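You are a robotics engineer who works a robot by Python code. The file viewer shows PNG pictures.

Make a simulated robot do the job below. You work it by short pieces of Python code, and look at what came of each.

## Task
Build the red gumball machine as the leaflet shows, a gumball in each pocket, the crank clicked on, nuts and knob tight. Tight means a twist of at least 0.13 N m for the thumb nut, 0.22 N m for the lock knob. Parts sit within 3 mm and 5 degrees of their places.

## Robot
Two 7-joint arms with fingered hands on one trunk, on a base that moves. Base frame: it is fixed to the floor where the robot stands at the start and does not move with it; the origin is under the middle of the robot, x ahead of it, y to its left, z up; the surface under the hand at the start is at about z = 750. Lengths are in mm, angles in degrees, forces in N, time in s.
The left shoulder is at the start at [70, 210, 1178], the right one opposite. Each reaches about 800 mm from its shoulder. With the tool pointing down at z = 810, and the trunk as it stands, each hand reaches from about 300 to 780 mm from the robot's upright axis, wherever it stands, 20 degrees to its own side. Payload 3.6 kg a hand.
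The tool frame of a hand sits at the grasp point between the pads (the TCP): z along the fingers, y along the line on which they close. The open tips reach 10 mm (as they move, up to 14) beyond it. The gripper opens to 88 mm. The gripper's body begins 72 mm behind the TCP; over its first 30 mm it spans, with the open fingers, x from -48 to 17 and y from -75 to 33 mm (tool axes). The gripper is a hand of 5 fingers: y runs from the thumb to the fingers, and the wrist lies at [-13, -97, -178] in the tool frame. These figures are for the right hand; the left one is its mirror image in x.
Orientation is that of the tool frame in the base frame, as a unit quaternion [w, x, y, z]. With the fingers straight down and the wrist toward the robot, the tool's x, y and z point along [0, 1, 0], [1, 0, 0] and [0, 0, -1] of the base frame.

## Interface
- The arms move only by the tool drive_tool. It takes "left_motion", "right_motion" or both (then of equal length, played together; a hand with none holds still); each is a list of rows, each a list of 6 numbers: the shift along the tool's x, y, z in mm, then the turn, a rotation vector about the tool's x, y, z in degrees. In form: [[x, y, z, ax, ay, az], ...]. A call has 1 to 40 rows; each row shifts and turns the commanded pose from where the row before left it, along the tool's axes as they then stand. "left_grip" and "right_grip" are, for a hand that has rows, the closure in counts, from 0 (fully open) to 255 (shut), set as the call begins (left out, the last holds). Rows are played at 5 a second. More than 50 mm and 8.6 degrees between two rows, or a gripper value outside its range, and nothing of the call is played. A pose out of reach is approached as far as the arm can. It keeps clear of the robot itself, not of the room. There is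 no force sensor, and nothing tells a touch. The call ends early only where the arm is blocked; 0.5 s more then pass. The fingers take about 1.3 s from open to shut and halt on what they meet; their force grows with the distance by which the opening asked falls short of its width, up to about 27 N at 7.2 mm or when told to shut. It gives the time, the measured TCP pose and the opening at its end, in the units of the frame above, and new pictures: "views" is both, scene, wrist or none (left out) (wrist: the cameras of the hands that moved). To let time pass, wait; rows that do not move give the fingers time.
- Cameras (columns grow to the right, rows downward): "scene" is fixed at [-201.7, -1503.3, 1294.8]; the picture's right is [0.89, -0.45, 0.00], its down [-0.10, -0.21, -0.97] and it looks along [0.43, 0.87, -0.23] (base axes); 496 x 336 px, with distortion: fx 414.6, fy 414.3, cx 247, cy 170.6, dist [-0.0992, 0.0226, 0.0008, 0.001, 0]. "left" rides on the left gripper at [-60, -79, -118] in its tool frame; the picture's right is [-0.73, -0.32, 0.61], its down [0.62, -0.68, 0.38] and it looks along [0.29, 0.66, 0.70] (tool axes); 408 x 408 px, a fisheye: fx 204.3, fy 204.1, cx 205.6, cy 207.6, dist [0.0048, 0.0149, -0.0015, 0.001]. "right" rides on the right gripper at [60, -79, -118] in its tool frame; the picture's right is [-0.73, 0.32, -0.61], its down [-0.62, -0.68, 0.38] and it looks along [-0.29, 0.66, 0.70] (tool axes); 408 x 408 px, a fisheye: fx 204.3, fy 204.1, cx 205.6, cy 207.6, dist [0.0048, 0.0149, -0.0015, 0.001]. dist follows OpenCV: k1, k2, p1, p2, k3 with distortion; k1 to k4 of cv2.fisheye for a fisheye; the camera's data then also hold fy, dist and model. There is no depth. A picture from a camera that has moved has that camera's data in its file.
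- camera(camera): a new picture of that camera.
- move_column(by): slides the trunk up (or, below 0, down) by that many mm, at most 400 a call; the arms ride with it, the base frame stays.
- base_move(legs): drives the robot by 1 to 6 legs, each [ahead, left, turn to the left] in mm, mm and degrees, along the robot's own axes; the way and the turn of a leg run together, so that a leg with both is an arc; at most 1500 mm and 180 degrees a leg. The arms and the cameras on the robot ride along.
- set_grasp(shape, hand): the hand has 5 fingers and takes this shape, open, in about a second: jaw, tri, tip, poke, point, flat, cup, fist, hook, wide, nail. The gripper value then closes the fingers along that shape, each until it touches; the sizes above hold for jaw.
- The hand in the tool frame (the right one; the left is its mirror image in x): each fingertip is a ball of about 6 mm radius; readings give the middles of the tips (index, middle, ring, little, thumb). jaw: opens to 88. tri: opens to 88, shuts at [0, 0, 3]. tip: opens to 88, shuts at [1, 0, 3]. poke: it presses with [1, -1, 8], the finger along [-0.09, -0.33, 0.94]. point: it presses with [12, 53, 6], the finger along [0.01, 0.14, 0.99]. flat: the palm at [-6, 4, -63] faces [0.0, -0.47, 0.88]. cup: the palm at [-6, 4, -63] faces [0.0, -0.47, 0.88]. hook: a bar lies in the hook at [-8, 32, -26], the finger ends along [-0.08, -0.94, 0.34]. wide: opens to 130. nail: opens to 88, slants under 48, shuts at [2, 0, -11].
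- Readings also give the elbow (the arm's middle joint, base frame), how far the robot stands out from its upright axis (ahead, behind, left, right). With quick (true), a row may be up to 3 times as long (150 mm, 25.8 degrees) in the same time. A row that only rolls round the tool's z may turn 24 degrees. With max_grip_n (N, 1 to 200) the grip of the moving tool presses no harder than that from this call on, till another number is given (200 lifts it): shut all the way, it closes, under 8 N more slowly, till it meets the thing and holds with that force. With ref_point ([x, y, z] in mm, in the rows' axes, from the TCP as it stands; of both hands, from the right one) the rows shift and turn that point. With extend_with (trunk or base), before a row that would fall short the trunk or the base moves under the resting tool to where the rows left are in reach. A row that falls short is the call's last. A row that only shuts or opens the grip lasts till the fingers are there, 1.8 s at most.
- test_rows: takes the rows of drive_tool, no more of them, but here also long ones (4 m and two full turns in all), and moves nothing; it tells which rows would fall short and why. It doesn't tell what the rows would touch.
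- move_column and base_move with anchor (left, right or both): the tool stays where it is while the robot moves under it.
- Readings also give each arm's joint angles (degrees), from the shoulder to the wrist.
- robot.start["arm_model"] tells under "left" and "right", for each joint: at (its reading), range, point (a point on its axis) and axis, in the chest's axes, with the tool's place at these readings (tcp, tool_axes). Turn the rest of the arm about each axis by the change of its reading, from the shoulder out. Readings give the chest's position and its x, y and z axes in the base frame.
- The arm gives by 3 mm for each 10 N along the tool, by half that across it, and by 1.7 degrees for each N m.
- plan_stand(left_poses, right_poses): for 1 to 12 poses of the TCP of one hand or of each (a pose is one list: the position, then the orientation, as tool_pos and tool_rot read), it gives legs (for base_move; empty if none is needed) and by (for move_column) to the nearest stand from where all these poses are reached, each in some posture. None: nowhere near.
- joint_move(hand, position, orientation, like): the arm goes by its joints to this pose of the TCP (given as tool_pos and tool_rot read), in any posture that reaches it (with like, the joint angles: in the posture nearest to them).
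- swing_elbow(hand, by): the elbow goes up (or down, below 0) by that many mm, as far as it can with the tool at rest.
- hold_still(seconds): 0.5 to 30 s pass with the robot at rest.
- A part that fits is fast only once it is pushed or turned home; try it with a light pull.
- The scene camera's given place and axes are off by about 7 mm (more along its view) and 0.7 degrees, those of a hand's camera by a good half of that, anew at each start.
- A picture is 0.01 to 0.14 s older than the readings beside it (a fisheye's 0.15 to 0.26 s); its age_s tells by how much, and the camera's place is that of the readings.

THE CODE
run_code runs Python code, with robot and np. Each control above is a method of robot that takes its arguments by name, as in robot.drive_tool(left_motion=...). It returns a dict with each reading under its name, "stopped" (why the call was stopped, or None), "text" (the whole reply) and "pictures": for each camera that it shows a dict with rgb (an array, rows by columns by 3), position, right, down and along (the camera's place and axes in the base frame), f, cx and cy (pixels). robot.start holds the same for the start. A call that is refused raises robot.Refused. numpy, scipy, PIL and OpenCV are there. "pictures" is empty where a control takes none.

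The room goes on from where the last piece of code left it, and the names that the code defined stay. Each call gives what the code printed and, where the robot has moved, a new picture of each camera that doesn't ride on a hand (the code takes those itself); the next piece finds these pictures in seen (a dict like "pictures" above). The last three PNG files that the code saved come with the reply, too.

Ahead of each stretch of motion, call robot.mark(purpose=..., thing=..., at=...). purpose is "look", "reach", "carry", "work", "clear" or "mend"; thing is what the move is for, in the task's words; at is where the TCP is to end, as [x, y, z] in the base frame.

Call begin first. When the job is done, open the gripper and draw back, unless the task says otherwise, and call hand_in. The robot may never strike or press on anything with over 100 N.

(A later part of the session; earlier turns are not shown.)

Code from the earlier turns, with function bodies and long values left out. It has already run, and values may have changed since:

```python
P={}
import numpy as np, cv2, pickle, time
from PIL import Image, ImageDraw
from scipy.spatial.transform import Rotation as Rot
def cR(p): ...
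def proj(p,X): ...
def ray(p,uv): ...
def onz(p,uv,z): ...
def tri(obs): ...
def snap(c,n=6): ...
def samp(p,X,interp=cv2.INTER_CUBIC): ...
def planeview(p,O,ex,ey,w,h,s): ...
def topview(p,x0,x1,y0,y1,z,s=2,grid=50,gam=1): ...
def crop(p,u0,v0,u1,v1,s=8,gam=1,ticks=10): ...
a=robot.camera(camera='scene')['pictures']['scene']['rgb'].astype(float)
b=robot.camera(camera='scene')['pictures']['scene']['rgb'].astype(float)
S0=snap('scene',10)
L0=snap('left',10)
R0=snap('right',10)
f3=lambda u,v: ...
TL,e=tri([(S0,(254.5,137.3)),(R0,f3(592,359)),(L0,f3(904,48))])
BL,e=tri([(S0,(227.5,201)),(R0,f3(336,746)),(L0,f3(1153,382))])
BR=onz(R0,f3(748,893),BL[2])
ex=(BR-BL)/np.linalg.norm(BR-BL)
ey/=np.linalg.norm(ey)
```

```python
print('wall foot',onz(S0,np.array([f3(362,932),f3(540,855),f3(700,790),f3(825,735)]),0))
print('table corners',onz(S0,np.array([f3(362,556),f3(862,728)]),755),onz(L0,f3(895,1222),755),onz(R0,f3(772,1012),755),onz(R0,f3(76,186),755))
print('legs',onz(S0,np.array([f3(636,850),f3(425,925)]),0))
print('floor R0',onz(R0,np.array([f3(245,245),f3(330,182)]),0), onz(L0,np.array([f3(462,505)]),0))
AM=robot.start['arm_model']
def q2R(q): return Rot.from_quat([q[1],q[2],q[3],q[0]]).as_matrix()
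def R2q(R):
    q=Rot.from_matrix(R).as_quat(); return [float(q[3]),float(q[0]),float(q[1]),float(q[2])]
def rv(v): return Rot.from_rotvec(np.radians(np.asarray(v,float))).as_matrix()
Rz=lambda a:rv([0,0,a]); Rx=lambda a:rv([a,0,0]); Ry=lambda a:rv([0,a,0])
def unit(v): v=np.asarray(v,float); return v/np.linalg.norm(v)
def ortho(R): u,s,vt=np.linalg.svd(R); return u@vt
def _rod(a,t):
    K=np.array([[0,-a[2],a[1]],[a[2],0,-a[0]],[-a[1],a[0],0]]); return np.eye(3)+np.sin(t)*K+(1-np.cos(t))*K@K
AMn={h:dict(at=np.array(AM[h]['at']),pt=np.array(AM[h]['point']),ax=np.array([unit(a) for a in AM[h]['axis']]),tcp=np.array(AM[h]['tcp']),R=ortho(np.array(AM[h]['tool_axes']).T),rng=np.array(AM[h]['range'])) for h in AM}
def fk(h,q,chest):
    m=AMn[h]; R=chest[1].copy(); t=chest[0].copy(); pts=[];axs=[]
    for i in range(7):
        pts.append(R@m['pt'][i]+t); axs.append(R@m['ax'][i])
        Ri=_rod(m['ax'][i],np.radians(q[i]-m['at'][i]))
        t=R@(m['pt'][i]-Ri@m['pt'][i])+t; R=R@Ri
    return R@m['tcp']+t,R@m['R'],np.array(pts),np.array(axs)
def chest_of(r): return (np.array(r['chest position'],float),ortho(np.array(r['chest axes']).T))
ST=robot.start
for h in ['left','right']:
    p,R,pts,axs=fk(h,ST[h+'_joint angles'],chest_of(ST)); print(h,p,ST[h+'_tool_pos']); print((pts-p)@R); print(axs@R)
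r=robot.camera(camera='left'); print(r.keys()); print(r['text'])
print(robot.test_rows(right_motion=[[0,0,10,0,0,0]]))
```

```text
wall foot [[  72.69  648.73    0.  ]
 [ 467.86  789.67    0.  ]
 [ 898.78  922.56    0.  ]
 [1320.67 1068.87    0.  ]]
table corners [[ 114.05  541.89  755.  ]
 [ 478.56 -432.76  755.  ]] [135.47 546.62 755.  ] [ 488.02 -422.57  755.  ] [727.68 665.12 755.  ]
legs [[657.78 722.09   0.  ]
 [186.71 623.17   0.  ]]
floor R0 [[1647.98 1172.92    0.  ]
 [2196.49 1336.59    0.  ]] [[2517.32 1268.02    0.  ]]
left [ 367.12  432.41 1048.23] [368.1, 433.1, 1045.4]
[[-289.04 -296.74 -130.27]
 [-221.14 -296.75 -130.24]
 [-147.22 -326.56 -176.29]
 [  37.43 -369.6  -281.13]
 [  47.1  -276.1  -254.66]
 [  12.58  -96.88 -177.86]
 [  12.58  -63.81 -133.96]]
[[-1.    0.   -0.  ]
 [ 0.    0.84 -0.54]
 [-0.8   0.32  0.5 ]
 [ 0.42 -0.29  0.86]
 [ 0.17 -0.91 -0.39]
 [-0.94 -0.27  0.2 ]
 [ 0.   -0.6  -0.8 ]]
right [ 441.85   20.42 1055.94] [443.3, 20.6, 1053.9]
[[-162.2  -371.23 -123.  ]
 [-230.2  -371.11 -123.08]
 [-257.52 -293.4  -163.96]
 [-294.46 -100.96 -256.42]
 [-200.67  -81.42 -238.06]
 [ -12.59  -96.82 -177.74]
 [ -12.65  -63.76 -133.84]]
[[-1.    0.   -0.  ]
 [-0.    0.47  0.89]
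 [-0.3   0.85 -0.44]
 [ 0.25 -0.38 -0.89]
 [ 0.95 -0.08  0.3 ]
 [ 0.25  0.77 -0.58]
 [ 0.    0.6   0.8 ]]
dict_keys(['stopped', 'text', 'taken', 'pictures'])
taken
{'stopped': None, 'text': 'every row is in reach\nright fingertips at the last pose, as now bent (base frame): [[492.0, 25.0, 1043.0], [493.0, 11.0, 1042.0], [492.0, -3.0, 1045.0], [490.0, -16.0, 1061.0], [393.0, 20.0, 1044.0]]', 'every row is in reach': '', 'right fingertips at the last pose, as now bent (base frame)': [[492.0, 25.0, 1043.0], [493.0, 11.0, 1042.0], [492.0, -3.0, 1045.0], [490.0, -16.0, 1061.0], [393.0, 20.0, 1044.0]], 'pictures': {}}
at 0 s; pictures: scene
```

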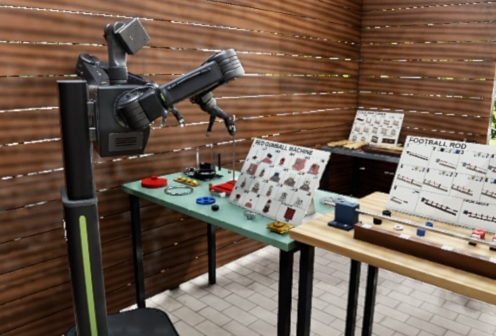

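```python
from scipy.spatial.transform import Slerp
from scipy.interpolate import PchipInterpolator
LAST=dict(robot.start)
CMD={h:(np.array(LAST[h+'_tool_pos'],float),q2R(LAST[h+'_tool_rot'])) for h in ['left','right']}
def meas(h): return np.array(LAST[h+'_tool_pos'],float),q2R(LAST[h+'_tool_rot'])
def ang(Ra,Rb): return float(np.degrees(np.linalg.norm(Rot.from_matrix(Ra.T@Rb).as_rotvec())))
def dense(start,wps,blend=25):
    # polyline through waypoints (p,R[,speed]) with rounded corners; returns dense samples and row-time per sample
    P=[np.array(start[0],float)]+[np.array(w[0],float) for w in wps]; Rs=[start[1]]+[w[1] for w in wps]
    pts=[P[0]];rs=[Rs[0]];sp=[]
    for i in range(len(wps)):
        v=wps[i][2] if len(wps[i])>2 else 40
        L=max(np.linalg.norm(P[i+1]-P[i]),ang(Rs[i],Rs[i+1])*5,1e-3); n=max(int(np.ceil(L)),1)
        d=Rot.from_matrix(Rs[i].T@Rs[i+1]).as_rotvec()
        for k in range(1,n+1):
            pts.append(P[i]+(P[i+1]-P[i])*k/n); rs.append(Rs[i]@Rot.from_rotvec(d*k/n).as_matrix()); sp.append(v)
    pts=np.array(pts);rs=np.array(rs);N=len(pts)
    if blend and len(wps)>1:
        p2=pts.copy();r2=rs.copy()
        for k in range(N):
            w=int(min(blend,k,N-1-k)); w=min(w,int(min(sp[max(k-w-1,0):k+w+1])*0.8)) if w else 0
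            if w: p2[k]=pts[k-w:k+w+1].mean(0); r2[k]=ortho(rs[k-w:k+w+1].mean(0))
        pts,rs=p2,r2
    dt=np.array([max(np.linalg.norm(pts[k+1]-pts[k])/sp[k],ang(rs[k],rs[k+1])/min(7.5,max(sp[k]*0.25,1.5)),1e-6) for k in range(N-1)])
    return pts,rs,np.concatenate([[0],np.cumsum(dt)])
def sample(D,n,ease=True):
    pts,rs,T=D; out=[]
    if ease and n>=4:
        w=np.ones(n); w[0]=.6; w[-1]=.5; f=np.cumsum(w)/w.sum()
    else: f=np.arange(1,n+1)/n
    for t in f*T[-1]:
        k=min(max(np.searchsorted(T,t),1),len(T)-1); a=(t-T[k-1])/(T[k]-T[k-1])
        out.append((pts[k-1]*(1-a)+pts[k]*a,ortho(rs[k-1]*(1-a)+rs[k]*a)))
    return out
def nrows(D): 
    n=int(np.ceil(D[2][-1]-1e-6)); return max(1,n+(1 if n>=3 else 0))
def torows(start,poses):
    rows=[];p,R=start
    for q,S in poses:
        rows.append([float(x) for x in np.r_[R.T@(q-p),np.degrees(Rot.from_matrix(R.T@S).as_rotvec())]]); p,R=q,S
    return rows
def plan(left=None,right=None,blend=25,nmin=1):
    Ds={h:dense(CMD[h],w,blend) for h,w in (('left',left),('right',right)) if w}
    n=max(max(nrows(D) for D in Ds.values()),nmin)
    return {h:sample(D,n) for h,D in Ds.items()}
def test(pl):
    n=len(next(iter(pl.values()))); step=int(np.ceil(n/40))
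    kw={}
    for h,ps in pl.items():
        q=ps[::-1][::step][::-1]; kw[h+'_motion']=torows(CMD[h],q)
    t=robot.test_rows(**kw)['text']; print(n,'rows:',t); return t
def status(hs=('left','right')):
    for h in hs:
        p,R=meas(h)
        print(h,'pos',p,'err',p-CMD[h][0],'rerr',np.degrees(Rot.from_matrix(R@CMD[h][1].T).as_rotvec()),'gap',LAST[h+'_finger_gap'],'\n   q',LAST[h+'_joint angles'],'elbow',LAST[h+'_elbow'])
    print('t',LAST['t'],'chest',LAST['chest position'],'stopped',LAST['stopped'])
LOG=[]
def upd(r):
    LAST.update({k:v for k,v in r.items() if k!='pictures'}); LOG.append(dict(LAST)); return r
def run(pl,lg=None,rg=None,quiet=False,**kw):
    n=len(next(iter(pl.values()))); k=int(np.ceil(n/40)); m=int(np.ceil(n/k))
    for i in range(0,n,m):
        a=dict(kw)
        for h,ps in pl.items(): a[h+'_motion']=torows(CMD[h],ps[i:i+m])
        if lg is not None and 'left' in pl: a['left_grip']=int(lg)
        if rg is not None and 'right' in pl: a['right_grip']=int(rg)
        r=upd(robot.drive_tool(**a))
        for h,ps in pl.items(): CMD[h]=ps[i:i+m][-1]
        if r['stopped']:
            print('STOPPED',r['text']); status(pl.keys())
            for h in pl: CMD[h]=meas(h)
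            raise RuntimeError('stopped')
    if not quiet: status(pl.keys())
    return r
def go(left=None,right=None,lg=None,rg=None,blend=25,nmin=1,quiet=False,**kw):
    return run(plan(left,right,blend,nmin),lg,rg,quiet,**kw)
def mark(purpose,thing,at): robot.mark(purpose=purpose,thing=thing,at=[float(x) for x in at])
PICS={}
def shot(c,name,n=4):
    p=snap(c,n)
    if c!='scene': p['tool']=meas(c); p['cmd']=CMD[c]; p['q']=LAST[c+'_joint angles']; p['tips']=LAST[c+'_fingertips']
    p['name']=name; PICS[name]=p; return p
def full(p,s=3,gam=1): return crop(p,0,0,p['rgb'].shape[1],p['rgb'].shape[0],s,gam,20)
for n_,p_,h_ in (('L0',L0,'left'),('R0',R0,'right')): p_['tool']=meas(h_); p_['name']=n_; PICS[n_]=p_
PICS['S0']=S0
CAMT={h:(meas(h)[1].T@(p['position']-meas(h)[0]),meas(h)[1].T@cR(p)) for h,p in (('left',L0),('right',R0))}
print(CAMT)
RD=np.array([[0,1,0],[1,0,0],[0,0,-1.]])
def align(a,b):
    a,b=unit(a),unit(b);v=np.cross(a,b); return Rot.from_rotvec(unit(v)*np.arctan2(np.linalg.norm(v),a@b)).as_matrix()
nrm=-np.cross(ex,ey)
Rl=align(RD@unit([0.3,0.68,0.66]),-nrm)@RD
def lookpose(a,b,hh): 
    c=TL+a*ex+b*ey+hh*nrm; return (c-Rl@CAMT['right'][0],Rl)
LP=[lookpose(a,125,160) for a in (95,215,335)]
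print(Rl,[l[0] for l in LP],[(l[0]-TL)@nrm for l in LP])
pl=plan(right=LP);test(pl)
print([round((p+R@np.array([5,49,2])-TL)@nrm) for p,R in pl['right']])
```

```text
{'left': (array([ -60.5,  -78.1, -118.5]), array([[-0.73,  0.62,  0.29],
       [-0.32, -0.68,  0.66],
       [ 0.61,  0.38,  0.7 ]])), 'right': (array([  61.17,  -80.07, -117.9 ]), array([[-0.73, -0.62, -0.29],
       [ 0.32, -0.68,  0.66],
       [-0.61,  0.38,  0.7 ]]))}
[[ 0.12  0.96  0.24]
 [ 0.99 -0.11 -0.02]
 [ 0.01  0.24 -0.97]] [array([ 556.64, -121.78,  893.16]), array([ 585.14, -238.34,  893.16]), array([ 613.65, -354.91,  893.16])] [np.float64(45.398542055347605), np.float64(45.39854205534769), np.float64(45.398542055347704)]
13 rows: every row is in reach
right fingertips at the last pose, as now bent (base frame): [[662.0, -356.0, 904.0], [661.0, -370.0, 903.0], [659.0, -384.0, 906.0], [652.0, -396.0, 921.0], [565.0, -350.0, 881.0]]
[132, 110, 87, 65, 43, 21, 9, 9, 9, 9, 9, 9, 9]
at 0 s; pictures: scene
```

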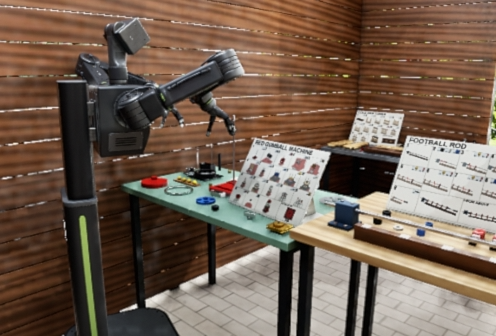

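```python
mark('look','leaflet',LP[0][0])
go(right=[LP[0]],rg=235,nmin=10)
p=shot('right','lf0',8); full(p).save('a.png')
Image.fromarray(planeview(p,TL-10*ex-10*ey,ex,ey,280,320,4.5)).save('b.png')
```

```text
right pos [ 555.9 -122.7  893.6] err [-0.74 -0.92  0.44] rerr [0.22 0.03 0.17] gap 7.2 
   q [101.5, 31.3, -129.4, 112.4, 28.6, -65.2, 116.2] elbow [341.3, -351.6, 1212.5]
t 3.4 chest [2.7, 0.4, 1174.9] stopped None
at 3 s; pictures: scene, a.png, b.png
```

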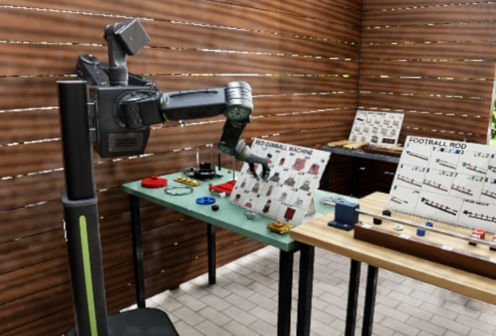

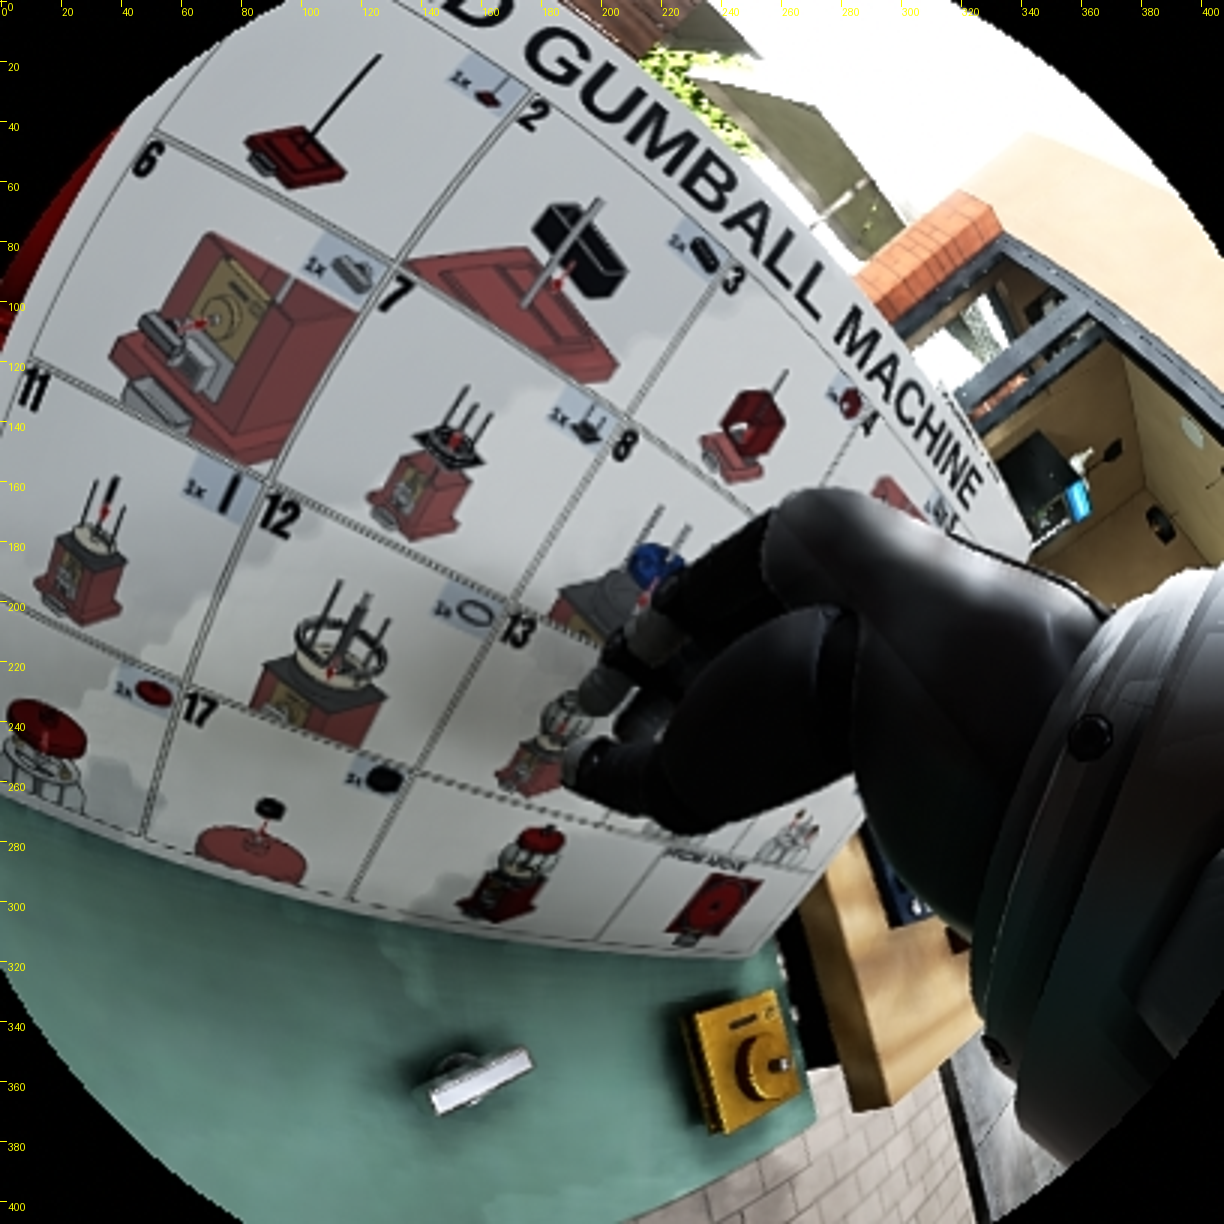

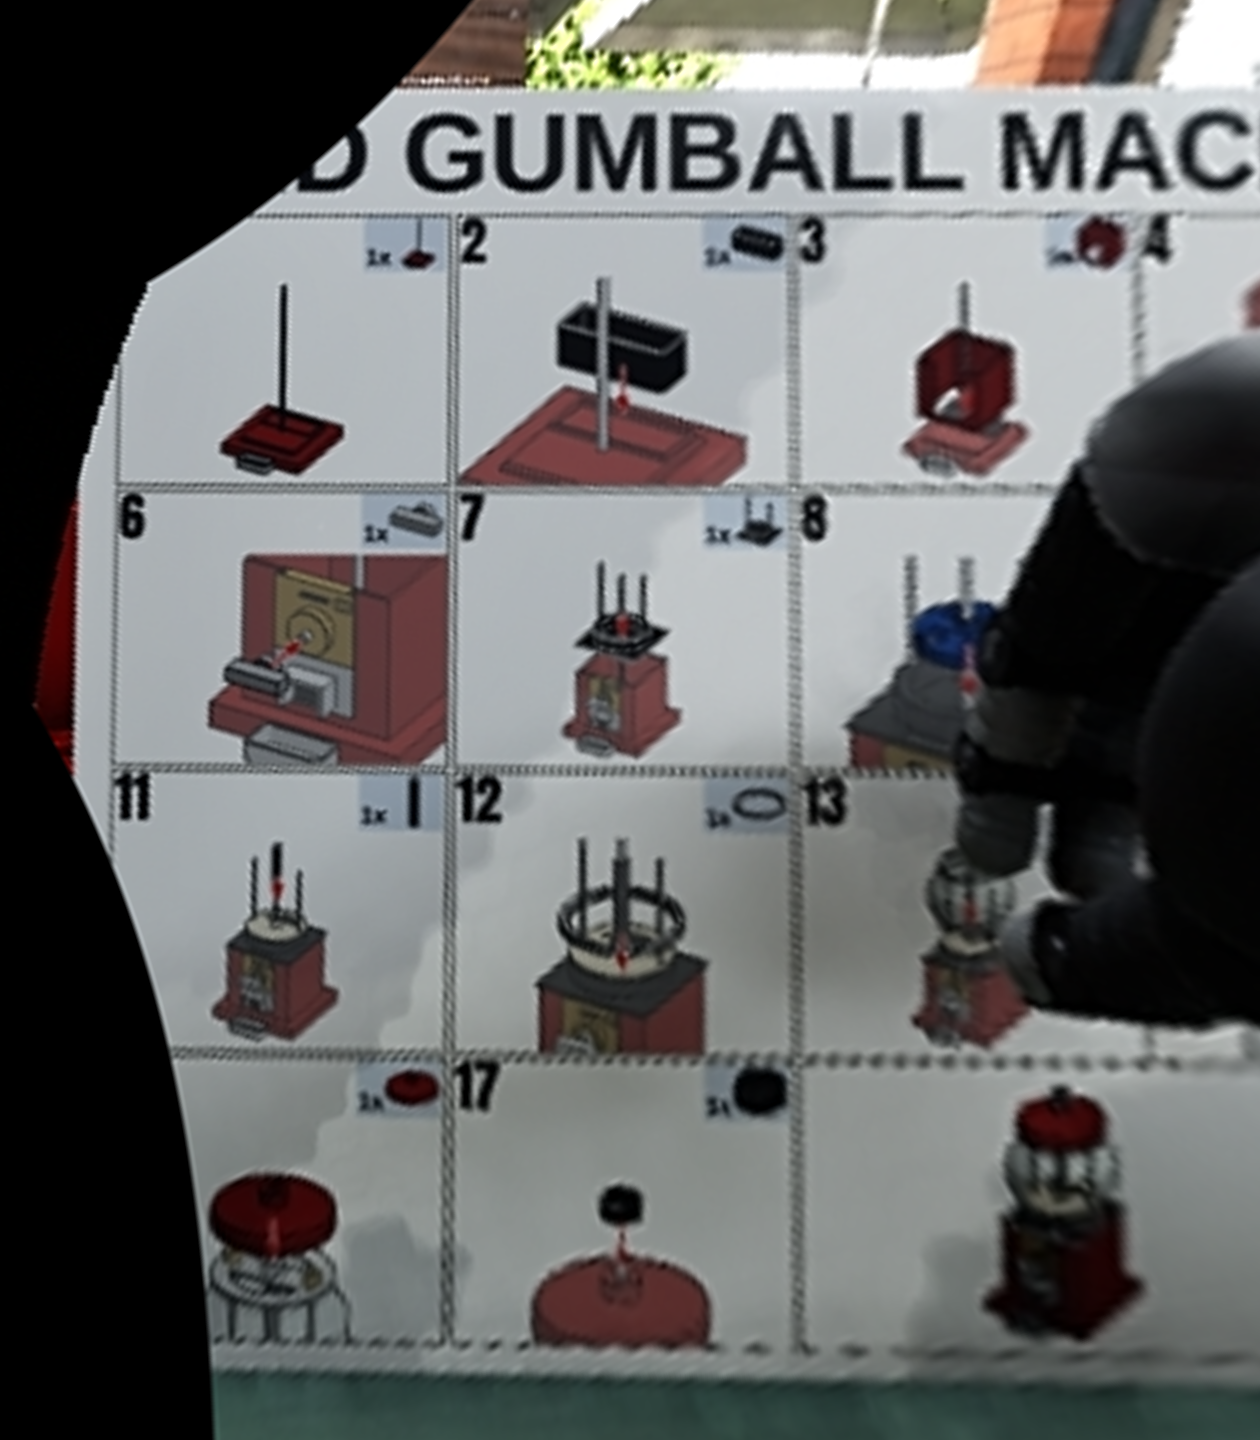

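```python
LP=[lookpose(a,130,155) for a in (95,225,345)]
mark('look','leaflet',LP[2][0])
go(right=[LP[1]])
p=shot('right','lf1',8)
Image.fromarray(planeview(p,TL+130*ex+25*ey,ex,ey,220,275,5.5)).save('a.png')
go(right=[LP[2]])
p=shot('right','lf2',8); full(p).save('c.png')
Image.fromarray(planeview(p,TL+220*ex+25*ey,ex,ey,220,275,5.5)).save('b.png')
```

```text
right pos [ 588.7 -246.8  888.4] err [-0.74  0.78  2.02] rerr [0.22 0.03 0.17] gap 7.2 
   q [95.7, 52.0, -123.6, 106.1, 23.9, -50.0, 98.2] elbow [278.9, -436.6, 1179.4]
t 4.8 chest [1.6, -0.5, 1176.5] stopped None
right pos [ 618.7 -366.2  888.2] err [ 0.75 -2.05  1.82] rerr [0.39 0.19 0.27] gap 7.2 
   q [96.8, 60.3, -125.3, 91.5, 31.4, -30.5, 82.9] elbow [245.3, -464.7, 1178.7]
t 6.2 chest [1.6, -0.7, 1176.5] stopped None
at 6 s; pictures: scene, a.png, c.png, b.png
```

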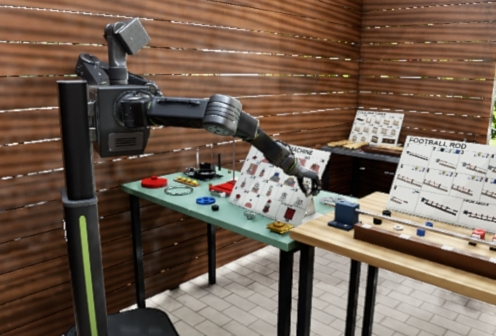

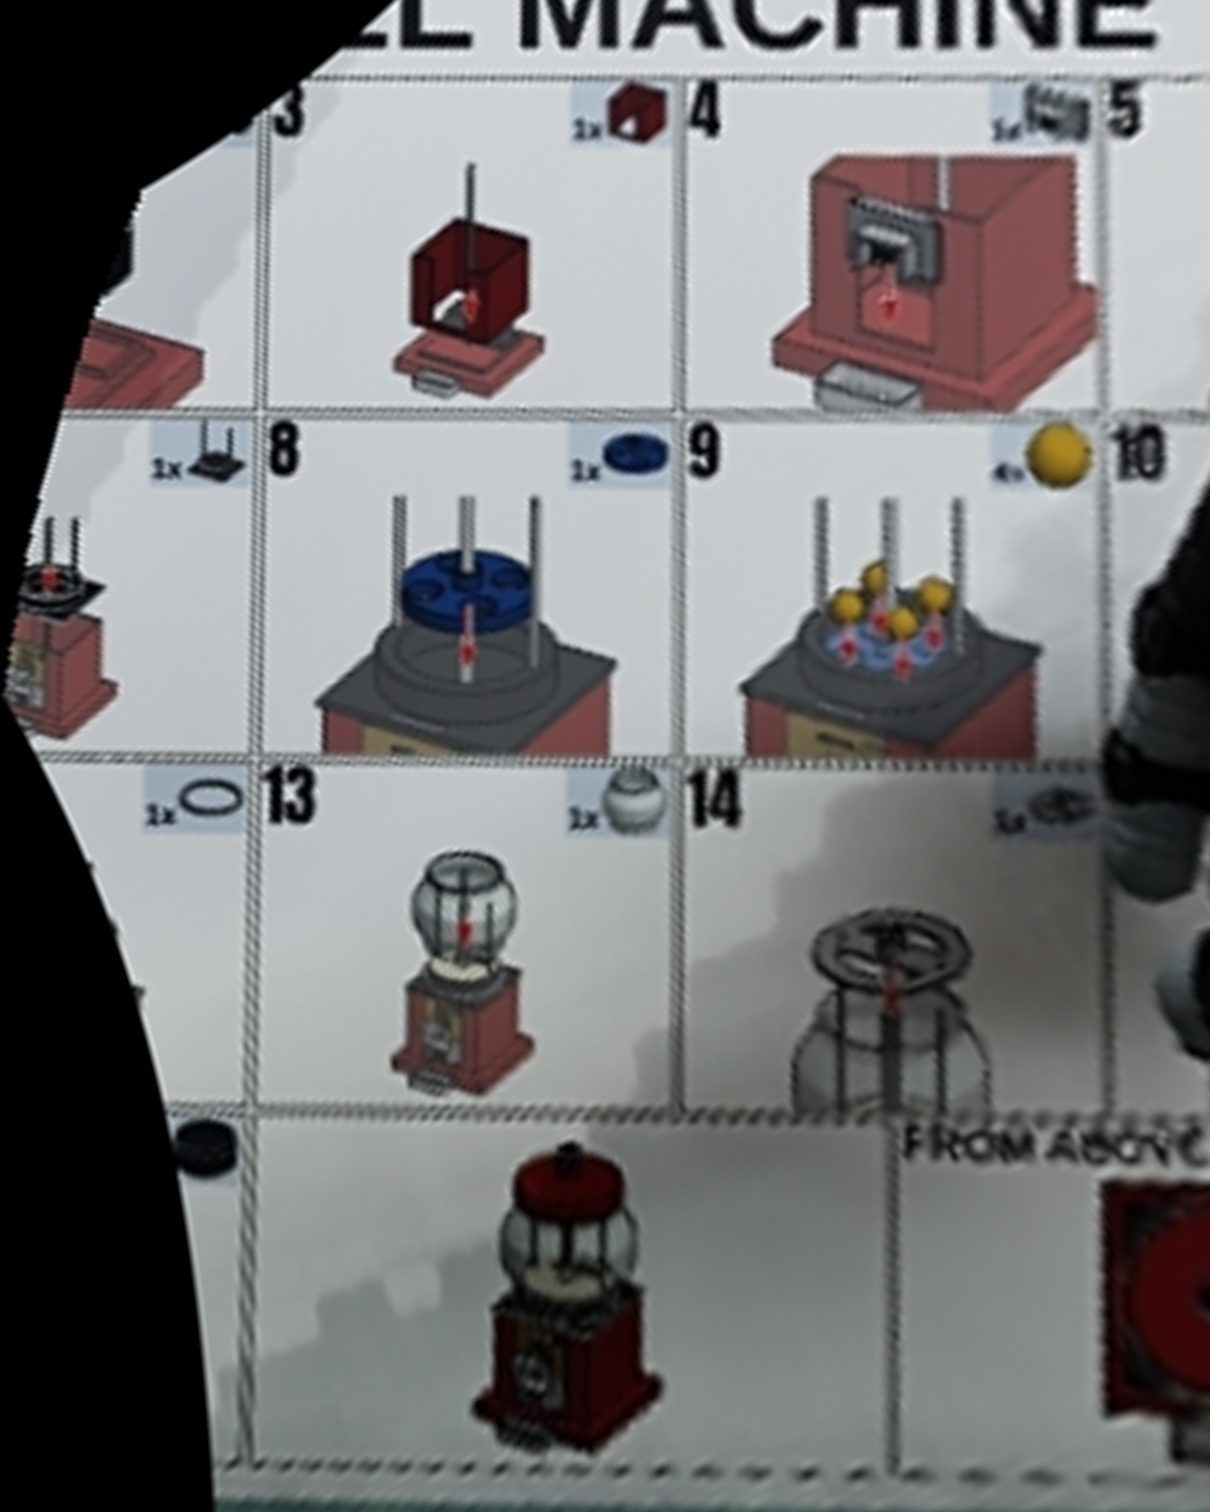

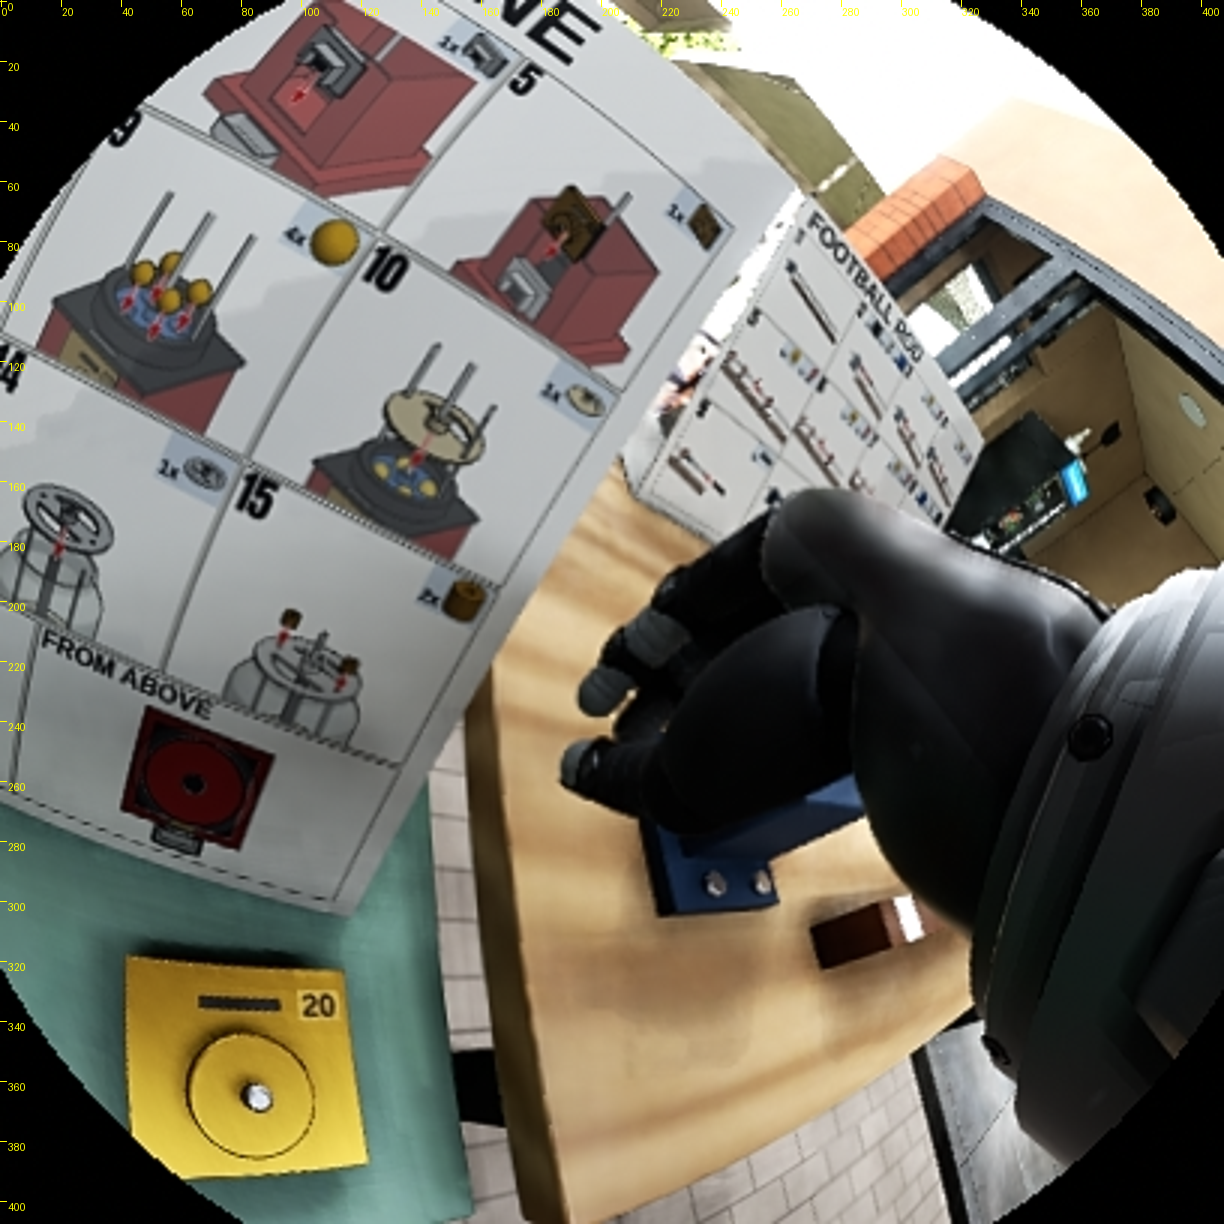

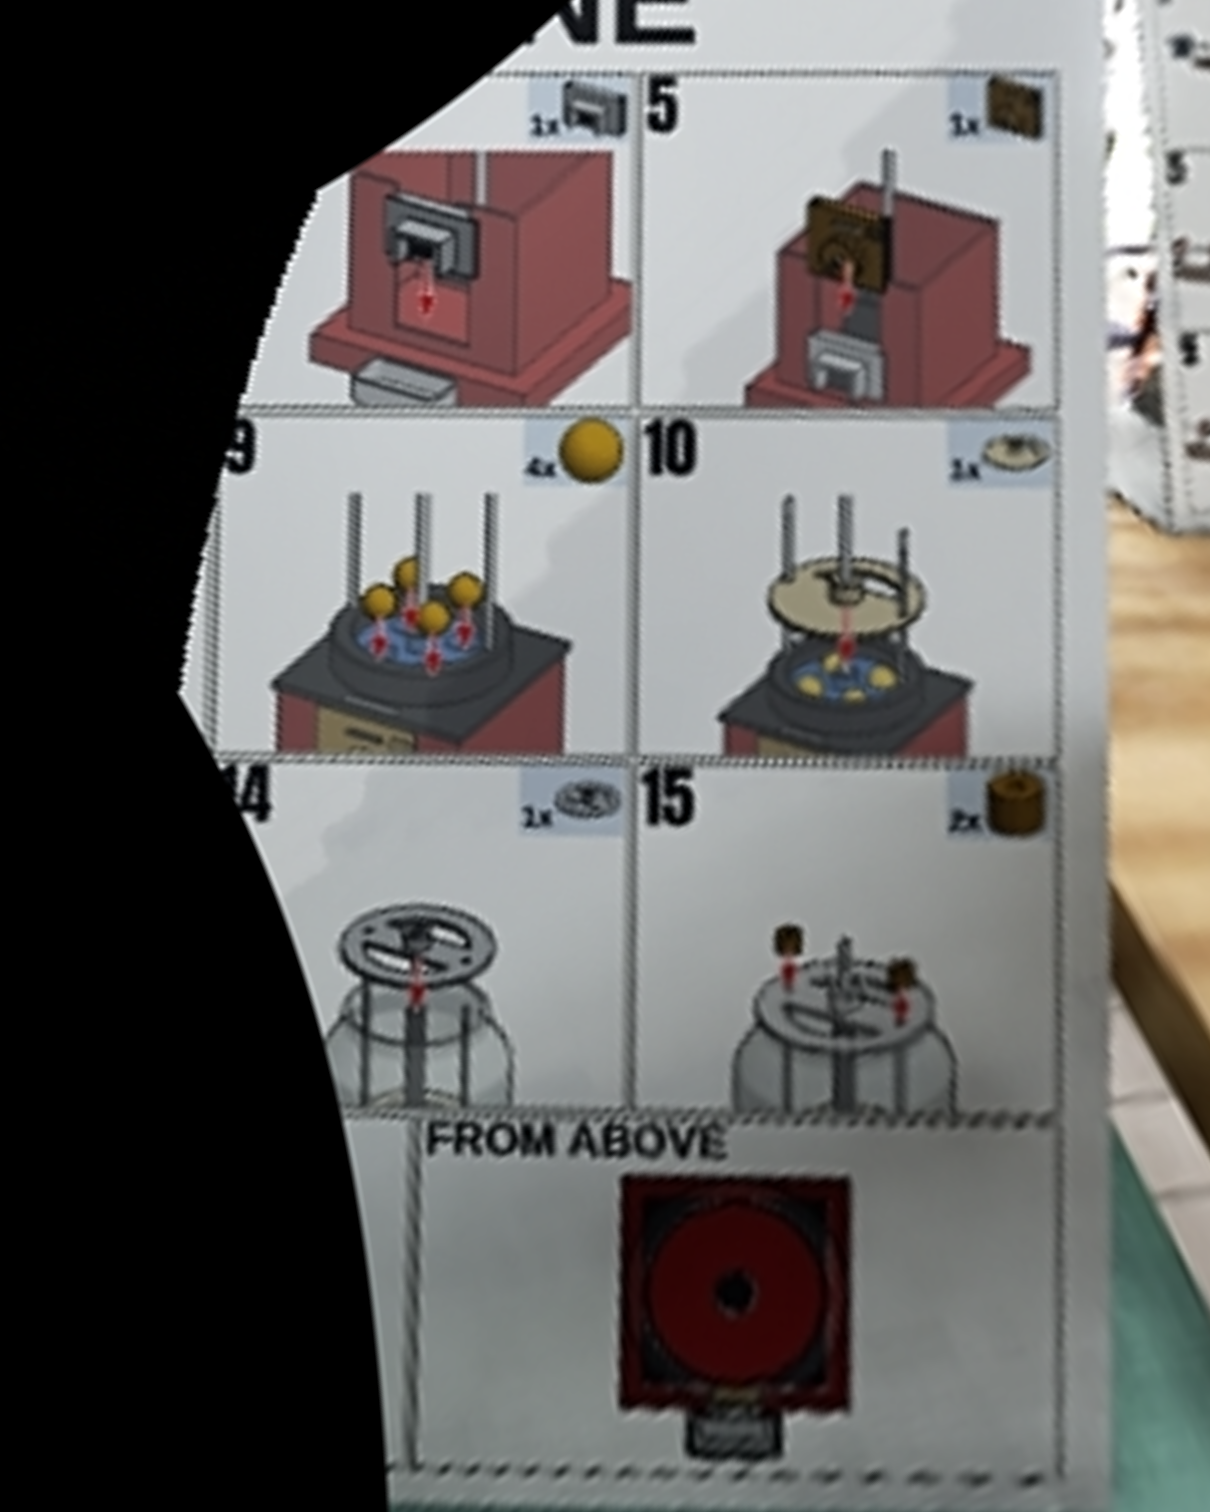

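```python
def sheet(ims,cols=None):
    ims=[Image.fromarray(i) if isinstance(i,np.ndarray) else i for i in ims]; cols=cols or len(ims)
    w=max(i.width for i in ims);h=max(i.height for i in ims);rows=-(-len(ims)//cols)
    S=Image.new('RGB',(w*cols,h*rows))
    for k,i in enumerate(ims): S.paste(i,((k%cols)*w,(k//cols)*h))
    return S
def cell(p,r,c,s=9): return planeview(p,TL+(12+c*76.5)*ex+(38+r*62.5)*ey,ex,ey,80,66,s)
sheet([cell(PICS['lf1'],0,3),cell(PICS['lf2'],0,4),cell(PICS['lf0'],1,0),cell(PICS['lf0'],1,1)],2).save('a.png')
def vview(p,X,size=140,px=700,up=(0,0,1),gam=1):
    X=np.asarray(X,float); d=unit(X-p['position']); e1=unit(np.cross(d,up)); e2=np.cross(d,e1)
    a=planeview(p,X-size/2*(e1+e2),e1,e2,size,size,px/size)
    if gam!=1: a=(255*(a/255.)**gam).astype(np.uint8)
    return a
mech=np.array([527,-322,775.]); crank=np.array([480,-155,780.])
sheet([vview(PICS[k],mech,130,500,gam=.7) for k in ['R0','lf0','lf1','lf2','S0']],3).save('b.png')
sheet([vview(PICS[k],crank,110,600,gam=.7) for k in ['R0','lf0','lf1','S0']],2).save('c.png')
```

```text
at 6 s; pictures: a.png, b.png, c.png
```

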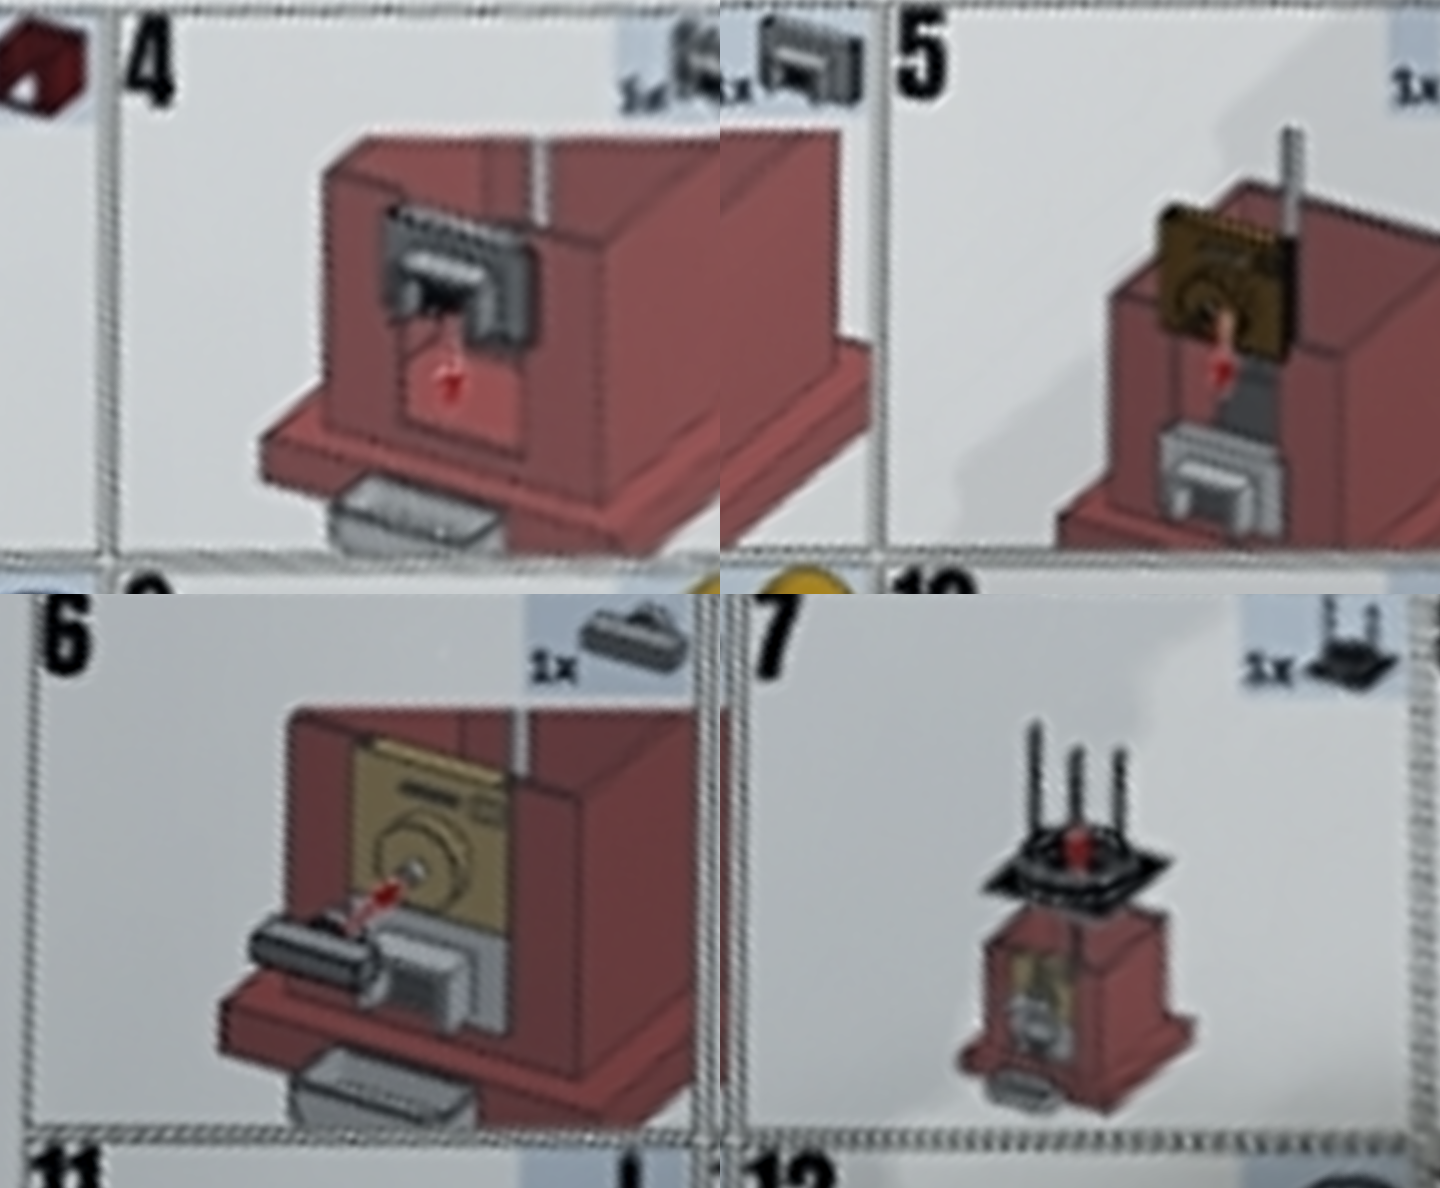

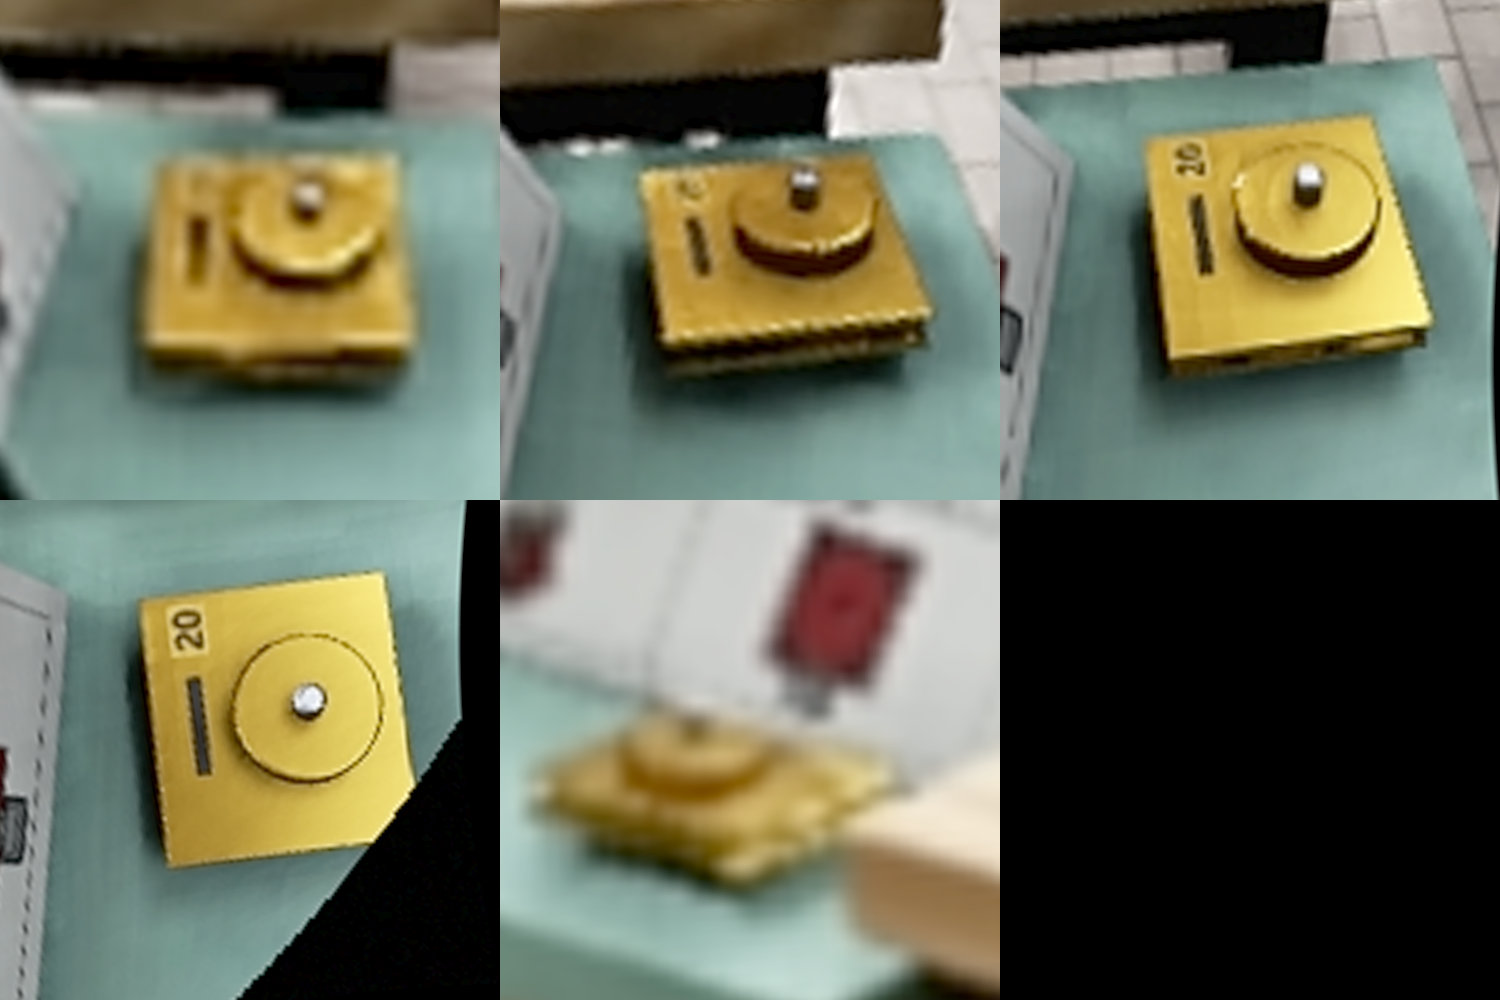

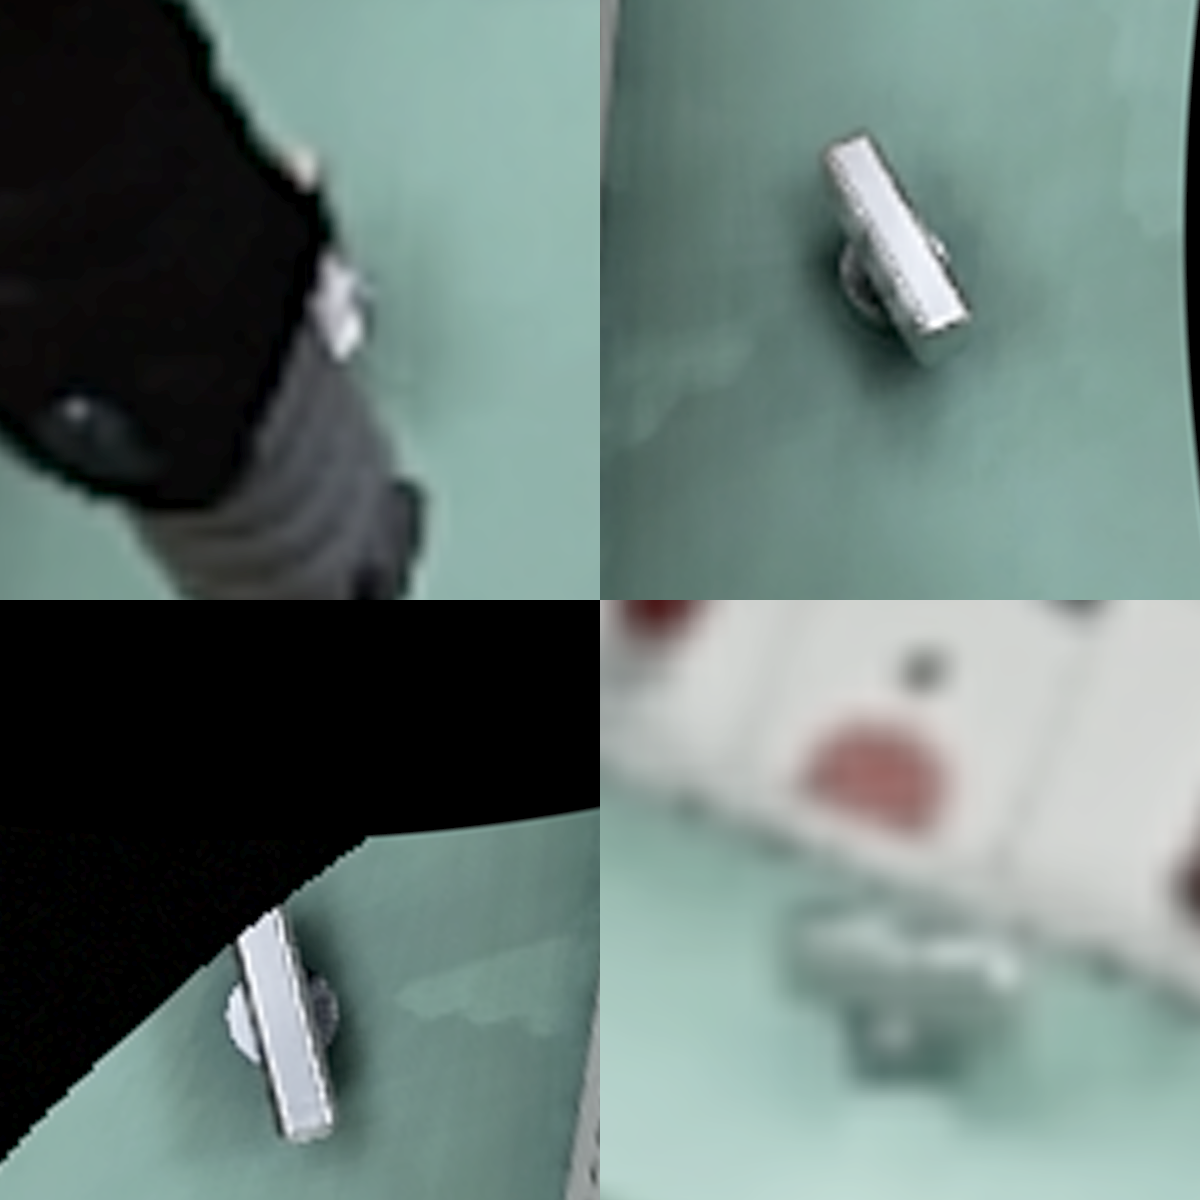

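```python
crop(R0,30,75,185,235,8,.7).save('a.png'); crop(L0,225,30,380,190,8,.7).save('b.png'); crop(L0,155,135,275,290,9,.6).save('c.png')
```

```text
at 6 s; pictures: a.png, b.png, c.png
```

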